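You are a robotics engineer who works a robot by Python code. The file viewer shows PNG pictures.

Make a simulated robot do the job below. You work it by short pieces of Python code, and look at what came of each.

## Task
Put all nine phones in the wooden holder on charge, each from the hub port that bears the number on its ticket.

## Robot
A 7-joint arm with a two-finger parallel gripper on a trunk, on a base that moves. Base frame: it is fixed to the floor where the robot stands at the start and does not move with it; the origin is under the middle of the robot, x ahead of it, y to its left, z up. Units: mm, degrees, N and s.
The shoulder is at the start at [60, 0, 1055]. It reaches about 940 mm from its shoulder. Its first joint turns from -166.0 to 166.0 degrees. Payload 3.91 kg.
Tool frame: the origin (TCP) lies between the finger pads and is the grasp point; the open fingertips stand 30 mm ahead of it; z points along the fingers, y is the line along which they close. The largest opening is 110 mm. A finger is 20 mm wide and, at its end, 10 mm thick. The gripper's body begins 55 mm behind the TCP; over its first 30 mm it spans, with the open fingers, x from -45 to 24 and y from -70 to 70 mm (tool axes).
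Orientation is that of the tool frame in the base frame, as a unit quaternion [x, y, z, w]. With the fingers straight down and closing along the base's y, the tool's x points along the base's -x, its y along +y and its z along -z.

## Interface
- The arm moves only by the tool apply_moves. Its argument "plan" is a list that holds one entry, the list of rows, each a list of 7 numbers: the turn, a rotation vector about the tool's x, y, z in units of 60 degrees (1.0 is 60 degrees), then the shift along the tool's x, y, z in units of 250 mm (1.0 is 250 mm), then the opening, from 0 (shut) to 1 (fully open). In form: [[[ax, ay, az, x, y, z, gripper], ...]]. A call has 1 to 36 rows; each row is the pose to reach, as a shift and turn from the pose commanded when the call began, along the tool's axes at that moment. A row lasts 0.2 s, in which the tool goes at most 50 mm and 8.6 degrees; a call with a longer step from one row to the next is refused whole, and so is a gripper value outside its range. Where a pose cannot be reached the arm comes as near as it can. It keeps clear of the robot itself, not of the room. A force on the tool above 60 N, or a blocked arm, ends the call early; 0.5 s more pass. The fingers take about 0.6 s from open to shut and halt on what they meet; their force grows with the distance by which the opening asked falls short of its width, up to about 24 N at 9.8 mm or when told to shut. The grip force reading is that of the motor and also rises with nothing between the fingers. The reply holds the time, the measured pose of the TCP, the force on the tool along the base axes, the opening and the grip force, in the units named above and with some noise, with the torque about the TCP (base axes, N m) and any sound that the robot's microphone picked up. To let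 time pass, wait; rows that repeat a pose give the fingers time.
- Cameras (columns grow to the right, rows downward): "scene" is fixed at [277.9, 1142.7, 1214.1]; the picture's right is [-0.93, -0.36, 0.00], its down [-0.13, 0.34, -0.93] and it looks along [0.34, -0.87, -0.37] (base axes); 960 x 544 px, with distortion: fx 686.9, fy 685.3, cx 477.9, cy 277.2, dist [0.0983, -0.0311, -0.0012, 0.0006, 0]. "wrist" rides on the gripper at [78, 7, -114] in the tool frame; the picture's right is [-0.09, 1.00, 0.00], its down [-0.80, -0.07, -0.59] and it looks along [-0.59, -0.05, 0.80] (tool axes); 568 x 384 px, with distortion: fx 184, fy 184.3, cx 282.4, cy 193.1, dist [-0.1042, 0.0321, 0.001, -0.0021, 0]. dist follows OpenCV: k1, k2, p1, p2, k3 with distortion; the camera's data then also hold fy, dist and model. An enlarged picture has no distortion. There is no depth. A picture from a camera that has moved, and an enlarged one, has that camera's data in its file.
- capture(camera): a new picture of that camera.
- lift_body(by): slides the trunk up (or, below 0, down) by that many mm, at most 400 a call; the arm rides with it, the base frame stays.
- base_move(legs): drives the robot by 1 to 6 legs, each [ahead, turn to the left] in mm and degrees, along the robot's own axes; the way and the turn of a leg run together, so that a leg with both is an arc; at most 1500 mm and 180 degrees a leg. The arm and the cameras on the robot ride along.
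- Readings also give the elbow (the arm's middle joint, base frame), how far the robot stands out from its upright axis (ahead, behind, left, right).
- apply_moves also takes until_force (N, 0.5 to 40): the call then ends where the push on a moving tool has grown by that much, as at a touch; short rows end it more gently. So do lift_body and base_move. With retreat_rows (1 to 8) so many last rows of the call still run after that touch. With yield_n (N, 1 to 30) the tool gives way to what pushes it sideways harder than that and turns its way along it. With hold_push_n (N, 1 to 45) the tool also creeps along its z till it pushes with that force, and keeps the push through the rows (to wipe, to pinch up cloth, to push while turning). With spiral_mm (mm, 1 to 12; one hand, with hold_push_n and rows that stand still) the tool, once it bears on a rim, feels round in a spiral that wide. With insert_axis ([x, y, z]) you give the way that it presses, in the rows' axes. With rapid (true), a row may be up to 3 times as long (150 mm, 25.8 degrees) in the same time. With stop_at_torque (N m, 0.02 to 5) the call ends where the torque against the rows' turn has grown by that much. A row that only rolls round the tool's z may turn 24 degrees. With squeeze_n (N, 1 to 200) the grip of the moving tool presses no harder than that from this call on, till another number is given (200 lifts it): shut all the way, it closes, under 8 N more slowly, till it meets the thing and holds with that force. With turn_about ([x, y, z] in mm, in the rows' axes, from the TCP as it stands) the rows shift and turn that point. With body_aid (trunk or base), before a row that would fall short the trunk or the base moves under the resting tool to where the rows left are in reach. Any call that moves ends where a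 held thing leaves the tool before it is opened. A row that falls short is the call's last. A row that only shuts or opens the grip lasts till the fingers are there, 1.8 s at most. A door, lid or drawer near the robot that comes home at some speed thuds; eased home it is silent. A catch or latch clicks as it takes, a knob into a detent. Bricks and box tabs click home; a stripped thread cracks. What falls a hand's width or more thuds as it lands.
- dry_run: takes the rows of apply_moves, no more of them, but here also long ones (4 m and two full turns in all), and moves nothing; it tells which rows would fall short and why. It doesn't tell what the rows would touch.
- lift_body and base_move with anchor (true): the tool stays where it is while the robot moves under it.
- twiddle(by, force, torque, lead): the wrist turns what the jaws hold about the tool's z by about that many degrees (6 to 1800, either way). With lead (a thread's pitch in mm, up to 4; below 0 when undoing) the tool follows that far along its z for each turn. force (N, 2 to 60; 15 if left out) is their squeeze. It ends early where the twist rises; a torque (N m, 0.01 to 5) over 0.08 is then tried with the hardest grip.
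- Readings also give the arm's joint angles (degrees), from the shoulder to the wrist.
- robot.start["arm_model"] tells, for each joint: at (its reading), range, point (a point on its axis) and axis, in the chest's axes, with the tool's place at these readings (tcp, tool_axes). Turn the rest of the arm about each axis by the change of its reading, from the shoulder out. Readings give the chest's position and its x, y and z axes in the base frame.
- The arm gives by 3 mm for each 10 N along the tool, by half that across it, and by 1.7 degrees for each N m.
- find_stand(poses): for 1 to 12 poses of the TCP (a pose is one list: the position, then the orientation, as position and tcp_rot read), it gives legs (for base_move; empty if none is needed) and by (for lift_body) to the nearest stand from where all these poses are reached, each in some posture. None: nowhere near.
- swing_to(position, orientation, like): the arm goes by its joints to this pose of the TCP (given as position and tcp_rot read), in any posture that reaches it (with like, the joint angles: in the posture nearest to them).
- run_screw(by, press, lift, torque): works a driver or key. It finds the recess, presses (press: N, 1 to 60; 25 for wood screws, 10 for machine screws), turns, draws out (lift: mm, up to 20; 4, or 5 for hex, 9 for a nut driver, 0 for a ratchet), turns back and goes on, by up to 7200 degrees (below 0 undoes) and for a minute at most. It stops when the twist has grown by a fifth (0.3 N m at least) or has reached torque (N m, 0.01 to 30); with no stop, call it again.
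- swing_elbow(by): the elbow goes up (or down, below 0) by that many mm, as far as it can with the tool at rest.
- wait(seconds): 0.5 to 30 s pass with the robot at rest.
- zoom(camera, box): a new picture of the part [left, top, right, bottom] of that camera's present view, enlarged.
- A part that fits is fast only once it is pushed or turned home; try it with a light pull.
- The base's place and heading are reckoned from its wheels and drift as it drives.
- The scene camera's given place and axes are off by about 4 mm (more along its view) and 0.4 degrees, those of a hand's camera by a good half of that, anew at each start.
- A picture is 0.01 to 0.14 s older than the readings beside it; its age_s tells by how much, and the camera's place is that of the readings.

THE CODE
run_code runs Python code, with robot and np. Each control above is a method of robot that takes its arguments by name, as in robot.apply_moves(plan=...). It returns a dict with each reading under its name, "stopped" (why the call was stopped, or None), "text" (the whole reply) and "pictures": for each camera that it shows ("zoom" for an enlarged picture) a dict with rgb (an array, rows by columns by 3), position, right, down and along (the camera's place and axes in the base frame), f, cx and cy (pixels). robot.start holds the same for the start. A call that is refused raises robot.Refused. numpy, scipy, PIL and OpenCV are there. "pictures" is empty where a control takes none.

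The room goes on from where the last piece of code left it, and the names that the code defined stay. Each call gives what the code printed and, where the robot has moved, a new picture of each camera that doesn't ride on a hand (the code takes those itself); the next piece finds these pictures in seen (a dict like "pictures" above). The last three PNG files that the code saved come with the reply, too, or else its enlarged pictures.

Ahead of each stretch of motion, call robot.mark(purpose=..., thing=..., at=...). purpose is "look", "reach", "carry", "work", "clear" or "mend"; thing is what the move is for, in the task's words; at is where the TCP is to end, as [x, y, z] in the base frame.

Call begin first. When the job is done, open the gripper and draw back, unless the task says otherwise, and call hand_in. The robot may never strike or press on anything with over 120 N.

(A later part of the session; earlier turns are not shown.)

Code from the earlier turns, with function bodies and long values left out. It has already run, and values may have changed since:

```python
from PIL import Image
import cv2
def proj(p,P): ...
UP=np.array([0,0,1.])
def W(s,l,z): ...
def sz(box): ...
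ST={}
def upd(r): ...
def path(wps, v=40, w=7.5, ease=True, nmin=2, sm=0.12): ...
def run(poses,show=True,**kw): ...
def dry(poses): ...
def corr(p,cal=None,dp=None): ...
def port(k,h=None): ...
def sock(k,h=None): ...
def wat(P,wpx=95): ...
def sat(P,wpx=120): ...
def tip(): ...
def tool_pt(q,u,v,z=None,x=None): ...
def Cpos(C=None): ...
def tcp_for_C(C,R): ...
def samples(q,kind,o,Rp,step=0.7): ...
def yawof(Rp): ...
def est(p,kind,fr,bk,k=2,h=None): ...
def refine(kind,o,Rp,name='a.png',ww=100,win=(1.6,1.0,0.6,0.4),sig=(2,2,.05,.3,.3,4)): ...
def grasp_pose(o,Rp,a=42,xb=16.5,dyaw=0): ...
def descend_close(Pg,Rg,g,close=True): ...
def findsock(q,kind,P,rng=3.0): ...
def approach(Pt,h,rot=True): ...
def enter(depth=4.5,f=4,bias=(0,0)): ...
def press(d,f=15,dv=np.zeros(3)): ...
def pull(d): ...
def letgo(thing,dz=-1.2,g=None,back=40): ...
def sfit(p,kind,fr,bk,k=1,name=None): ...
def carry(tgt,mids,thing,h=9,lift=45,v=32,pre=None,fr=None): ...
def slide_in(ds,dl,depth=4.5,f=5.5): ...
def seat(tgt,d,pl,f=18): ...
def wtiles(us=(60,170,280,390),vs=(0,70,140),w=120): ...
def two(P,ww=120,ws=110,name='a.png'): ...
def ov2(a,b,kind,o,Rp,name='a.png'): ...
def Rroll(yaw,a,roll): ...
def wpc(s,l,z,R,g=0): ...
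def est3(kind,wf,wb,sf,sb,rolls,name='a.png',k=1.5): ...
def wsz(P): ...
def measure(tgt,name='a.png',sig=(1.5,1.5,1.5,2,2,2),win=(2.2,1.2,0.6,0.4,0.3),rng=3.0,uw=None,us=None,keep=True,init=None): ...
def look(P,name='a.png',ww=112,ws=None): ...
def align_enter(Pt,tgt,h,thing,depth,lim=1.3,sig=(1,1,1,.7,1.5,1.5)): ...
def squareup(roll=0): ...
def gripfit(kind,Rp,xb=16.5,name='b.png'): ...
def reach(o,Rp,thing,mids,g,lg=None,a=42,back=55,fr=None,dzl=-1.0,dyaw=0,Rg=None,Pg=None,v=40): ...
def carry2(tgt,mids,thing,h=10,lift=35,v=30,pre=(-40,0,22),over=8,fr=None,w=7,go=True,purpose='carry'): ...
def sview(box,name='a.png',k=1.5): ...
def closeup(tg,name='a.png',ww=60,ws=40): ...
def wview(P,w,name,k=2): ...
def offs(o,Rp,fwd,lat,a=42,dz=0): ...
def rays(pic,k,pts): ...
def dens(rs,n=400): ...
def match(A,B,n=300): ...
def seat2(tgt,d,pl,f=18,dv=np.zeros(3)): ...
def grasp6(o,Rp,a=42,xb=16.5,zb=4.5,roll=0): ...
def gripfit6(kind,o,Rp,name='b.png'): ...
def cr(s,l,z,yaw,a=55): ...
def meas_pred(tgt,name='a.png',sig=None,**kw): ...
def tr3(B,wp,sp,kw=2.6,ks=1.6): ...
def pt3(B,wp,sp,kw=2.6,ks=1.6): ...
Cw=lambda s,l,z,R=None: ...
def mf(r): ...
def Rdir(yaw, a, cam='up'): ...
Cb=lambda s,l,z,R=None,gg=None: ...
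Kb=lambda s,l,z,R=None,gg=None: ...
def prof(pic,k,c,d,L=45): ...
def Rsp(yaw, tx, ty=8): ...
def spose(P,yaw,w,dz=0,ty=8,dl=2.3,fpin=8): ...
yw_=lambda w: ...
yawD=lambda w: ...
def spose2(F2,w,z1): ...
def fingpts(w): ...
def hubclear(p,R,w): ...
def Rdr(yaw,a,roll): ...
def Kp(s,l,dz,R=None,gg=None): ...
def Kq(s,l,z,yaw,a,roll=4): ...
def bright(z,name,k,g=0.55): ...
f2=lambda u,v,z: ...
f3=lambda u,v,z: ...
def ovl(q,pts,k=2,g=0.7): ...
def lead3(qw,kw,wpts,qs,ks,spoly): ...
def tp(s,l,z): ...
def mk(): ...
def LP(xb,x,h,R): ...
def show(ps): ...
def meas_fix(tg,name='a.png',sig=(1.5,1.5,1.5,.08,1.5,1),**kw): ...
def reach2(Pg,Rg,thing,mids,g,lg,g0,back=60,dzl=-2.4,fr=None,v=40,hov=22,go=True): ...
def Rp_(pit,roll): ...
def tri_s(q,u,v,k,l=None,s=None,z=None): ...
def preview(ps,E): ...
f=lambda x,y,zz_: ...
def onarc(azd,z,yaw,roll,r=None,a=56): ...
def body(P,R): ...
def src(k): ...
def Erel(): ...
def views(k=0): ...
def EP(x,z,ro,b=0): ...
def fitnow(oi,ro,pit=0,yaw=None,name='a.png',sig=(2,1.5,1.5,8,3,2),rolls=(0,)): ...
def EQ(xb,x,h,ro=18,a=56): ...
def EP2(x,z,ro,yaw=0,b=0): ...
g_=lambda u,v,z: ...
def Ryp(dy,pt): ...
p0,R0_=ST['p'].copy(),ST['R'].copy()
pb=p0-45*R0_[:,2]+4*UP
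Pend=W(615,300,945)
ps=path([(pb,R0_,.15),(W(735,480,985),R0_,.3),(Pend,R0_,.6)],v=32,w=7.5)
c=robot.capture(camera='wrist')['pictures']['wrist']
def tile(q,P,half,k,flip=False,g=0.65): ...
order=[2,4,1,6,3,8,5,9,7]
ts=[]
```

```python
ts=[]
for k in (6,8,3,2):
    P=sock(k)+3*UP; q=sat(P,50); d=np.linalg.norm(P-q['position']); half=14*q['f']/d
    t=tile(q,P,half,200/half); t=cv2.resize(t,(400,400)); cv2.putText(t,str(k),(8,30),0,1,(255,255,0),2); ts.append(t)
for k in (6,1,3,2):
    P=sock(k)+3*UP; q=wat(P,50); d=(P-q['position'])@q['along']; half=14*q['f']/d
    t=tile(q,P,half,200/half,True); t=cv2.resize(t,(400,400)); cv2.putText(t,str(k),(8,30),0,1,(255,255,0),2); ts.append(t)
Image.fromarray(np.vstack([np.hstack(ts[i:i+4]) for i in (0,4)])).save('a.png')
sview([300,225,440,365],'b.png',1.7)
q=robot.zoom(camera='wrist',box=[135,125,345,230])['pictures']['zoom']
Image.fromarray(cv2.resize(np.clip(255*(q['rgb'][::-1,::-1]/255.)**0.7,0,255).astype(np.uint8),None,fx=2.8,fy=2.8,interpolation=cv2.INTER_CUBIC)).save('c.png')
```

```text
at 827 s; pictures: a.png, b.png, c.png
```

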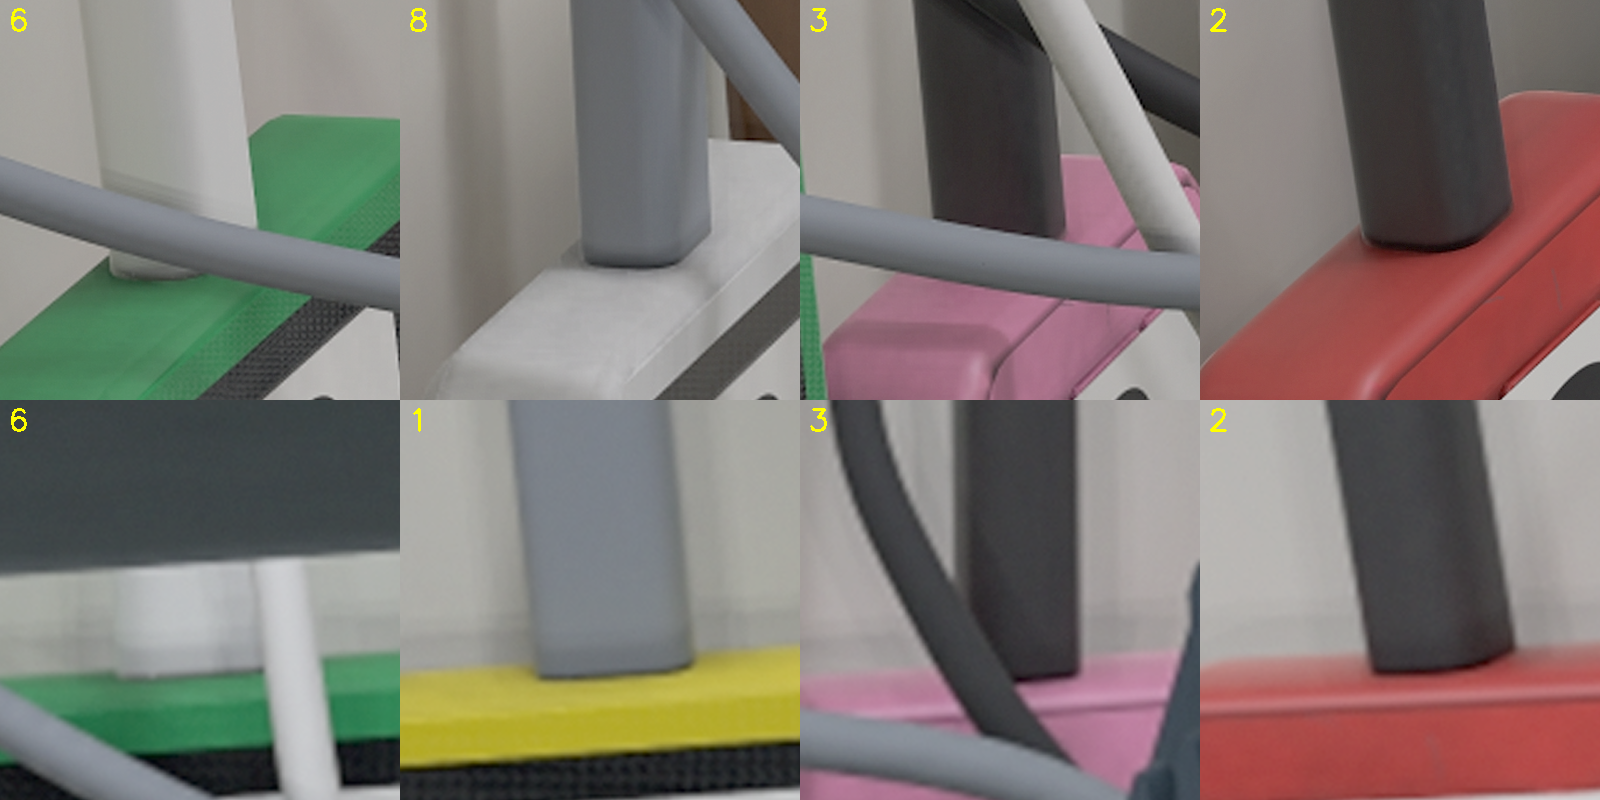

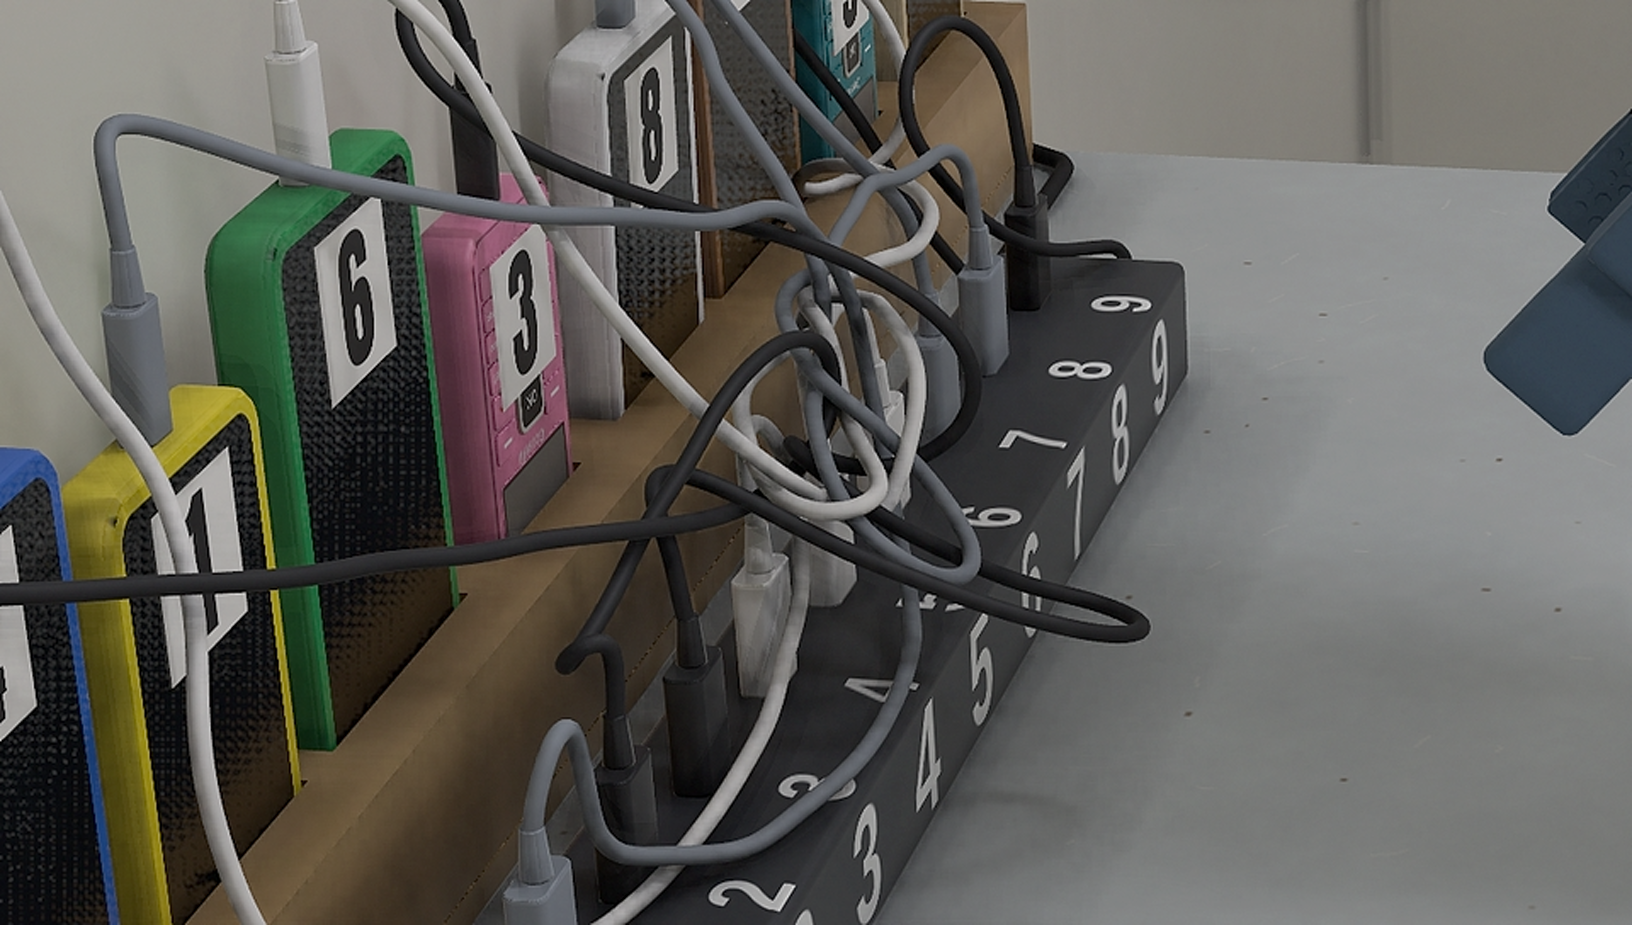

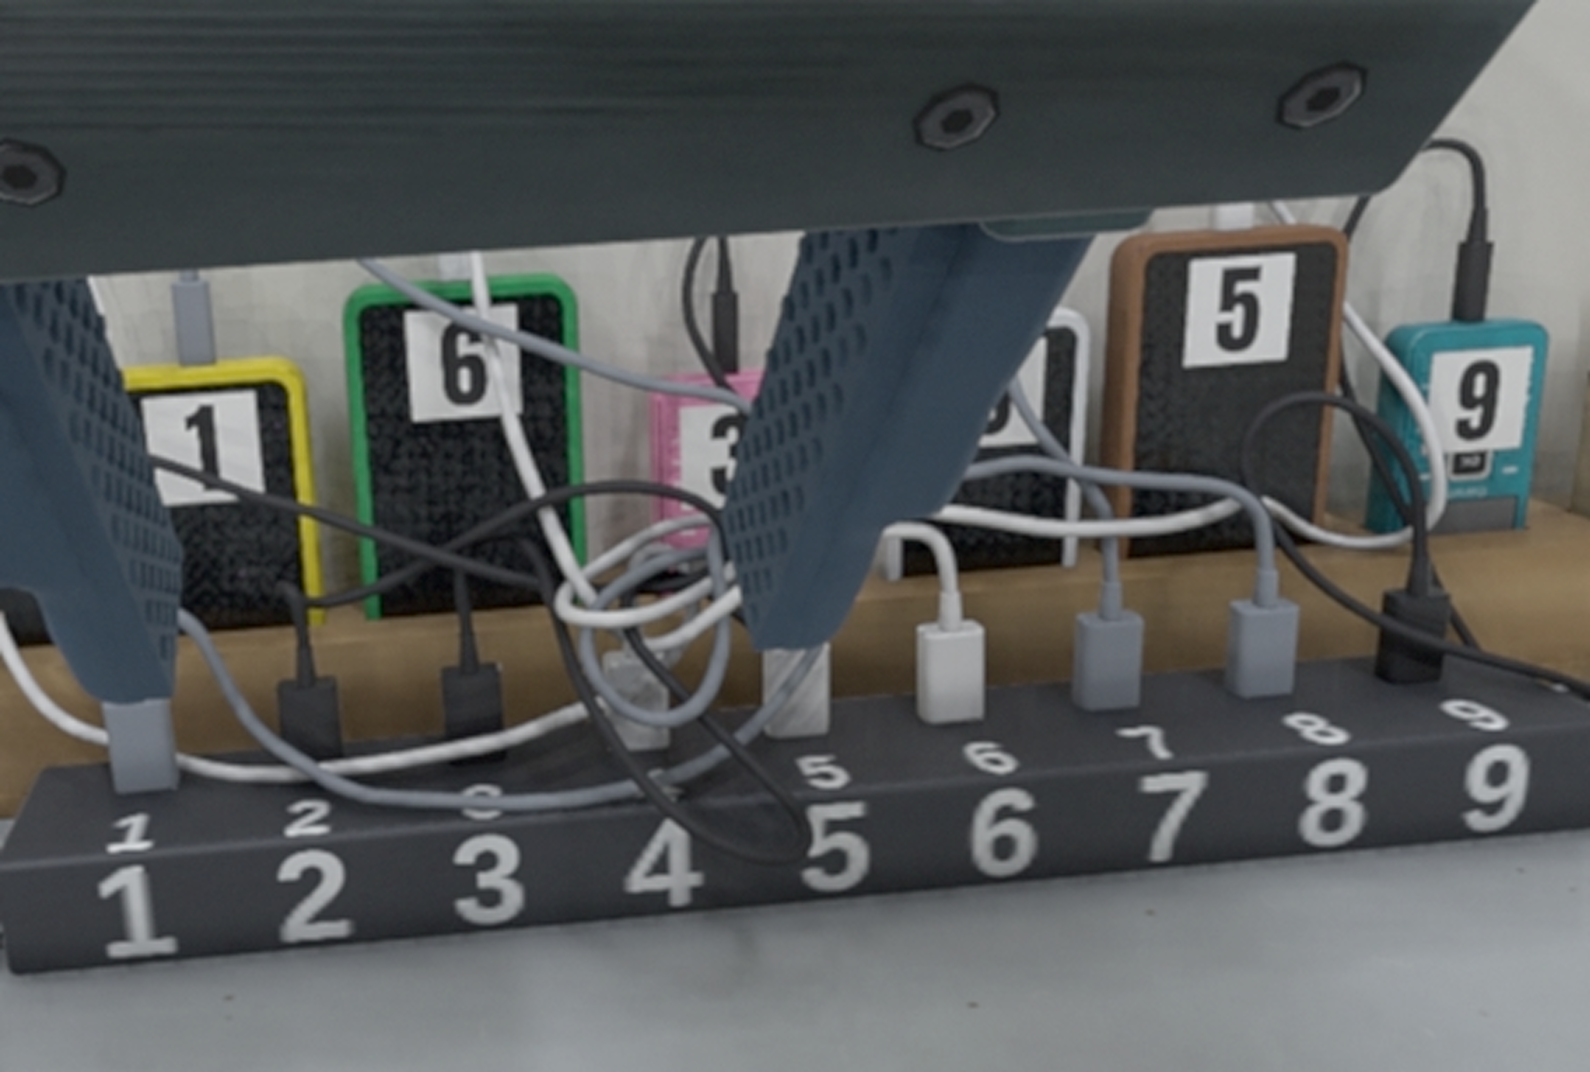

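```python
a0=sz([150,150,460,460])['rgb'].astype(float)
r=robot.wait(seconds=3.0); upd(r); print(r['text'][-200:])
a1=sz([150,150,460,460])['rgb'].astype(float)
d=cv2.GaussianBlur(np.abs(cv2.GaussianBlur(a1-a0,(0,0),1.2)).max(2),(0,0),1); print('max change',d.max(),(d>15).sum())
sview([300,80,450,310],'a.png',1.6)
q=robot.zoom(camera='wrist',box=[90,130,200,290])['pictures']['zoom']
Image.fromarray(cv2.resize(np.clip(255*(q['rgb'][::-1,::-1]/255.)**0.7,0,255).astype(np.uint8),None,fx=2.4,fy=2.4,interpolation=cv2.INTER_CUBIC)).save('b.png')
```

```text
ot x, y, heading: [63.7, 225.1, 12.7]
stands out: [532.0, 259.0, 258.0, 258.0]
chest position: [59.1, 226.9, 1061.5]
chest axes: [[0.9753, 0.2207, 0.0], [-0.2207, 0.9753, -0.0001], [0.0, 0.0001, 1.0]]
max change 14.665590264066005 0
at 830 s; pictures: scene, a.png, b.png
```

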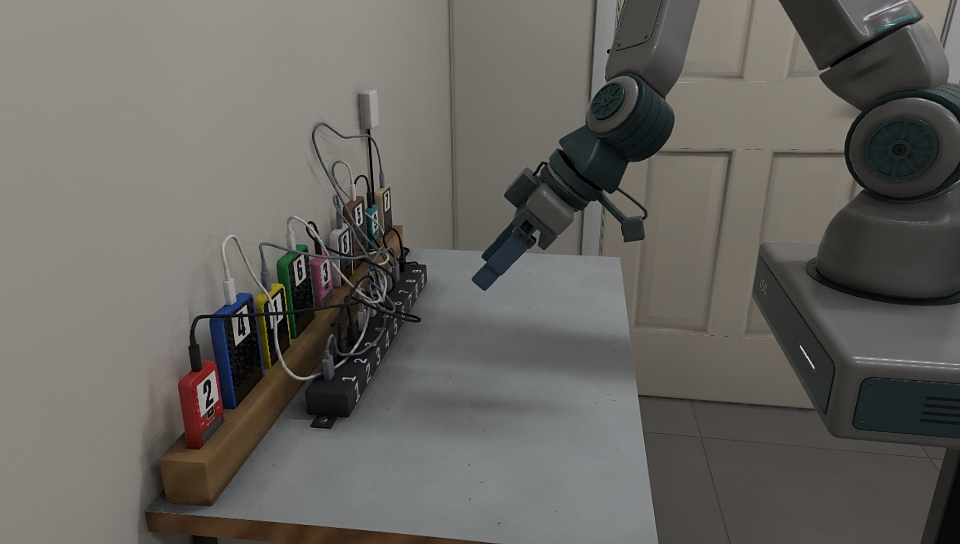

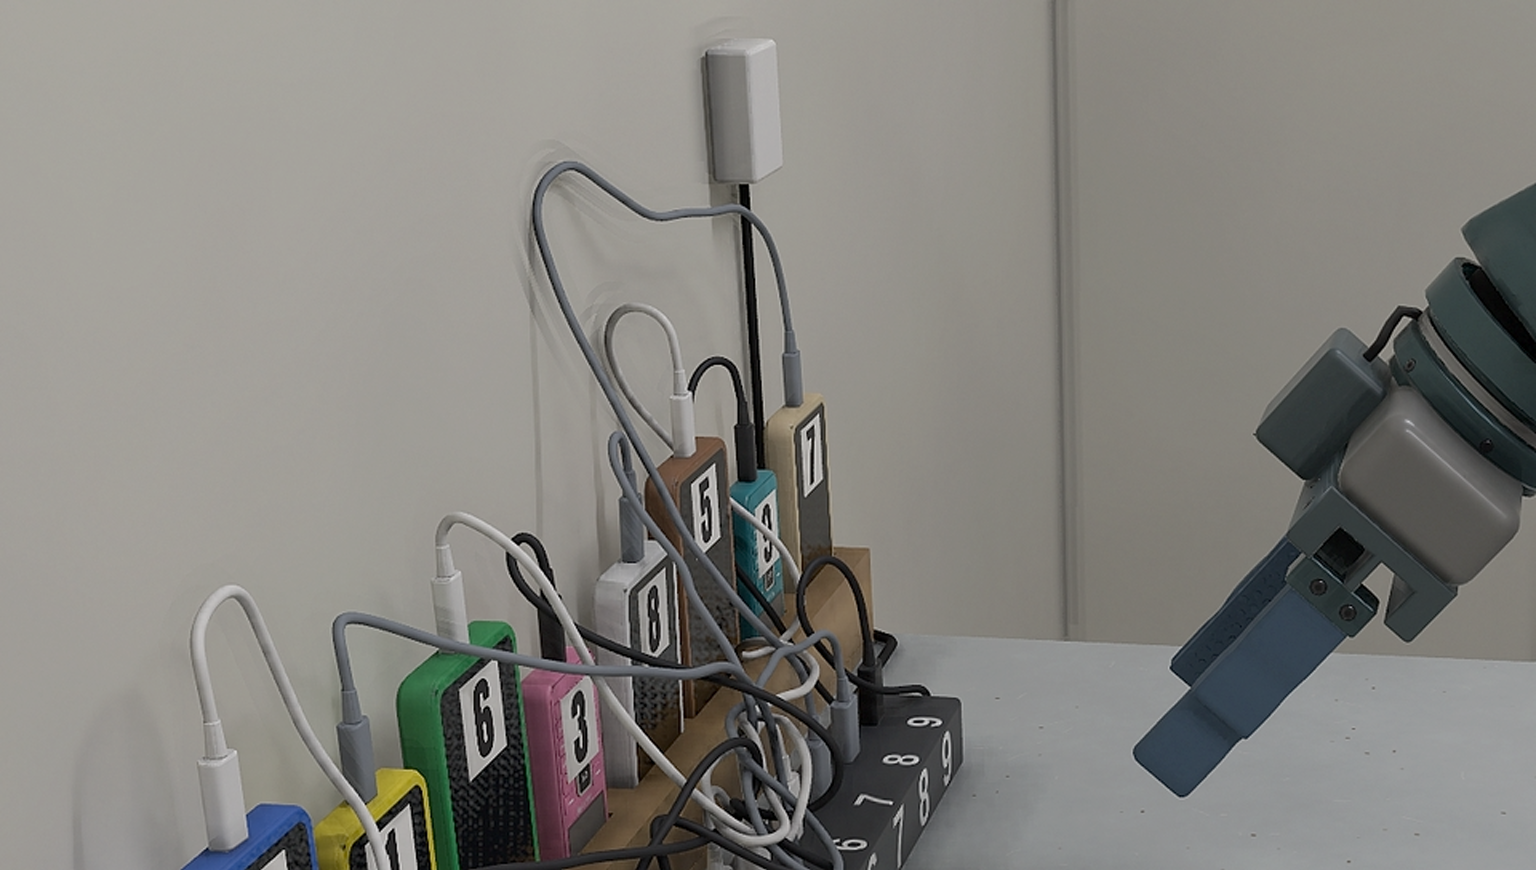

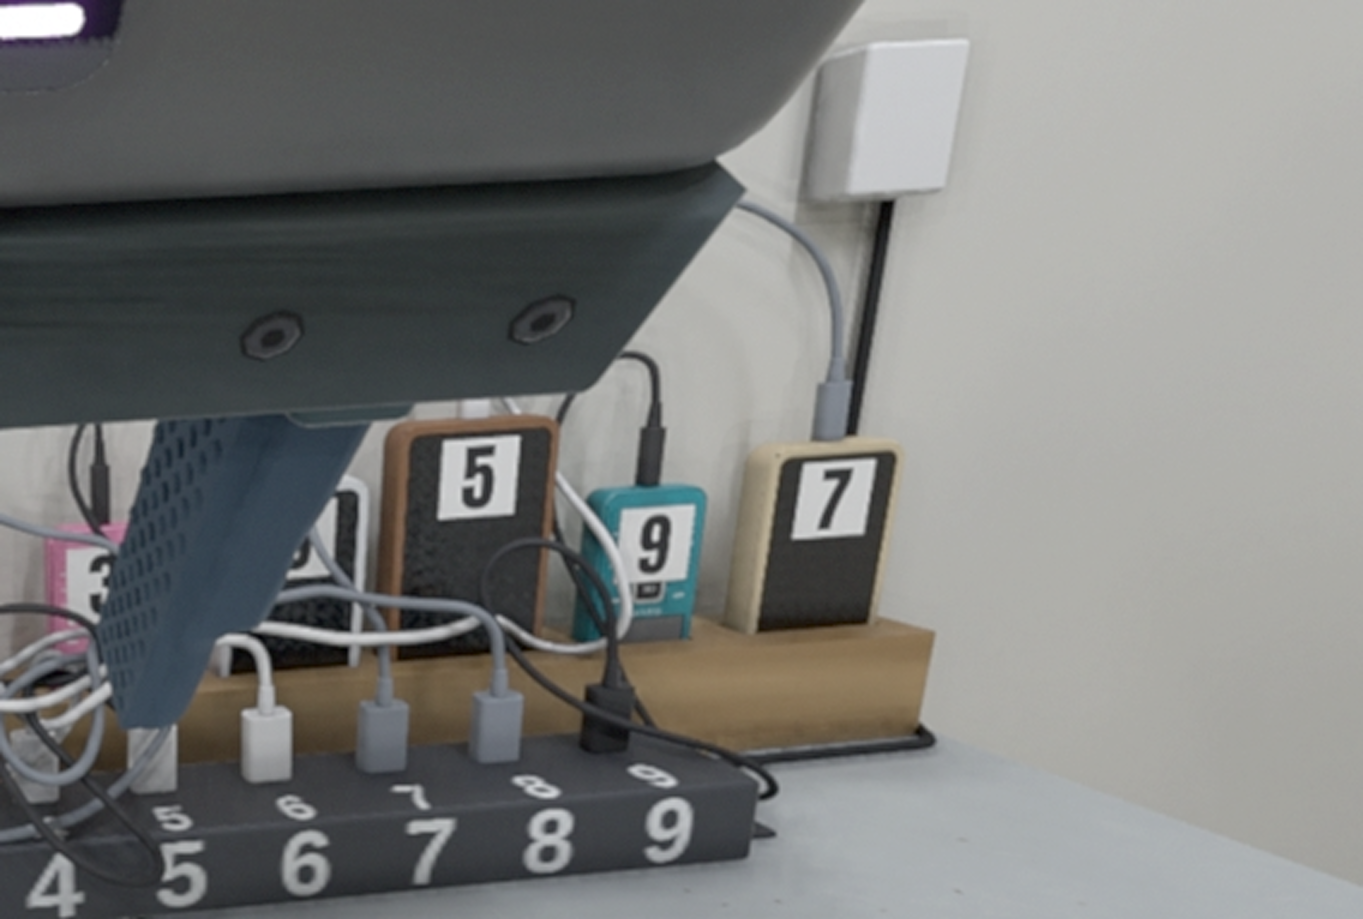

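Request:
hand_in()

```text
Handed in.
```

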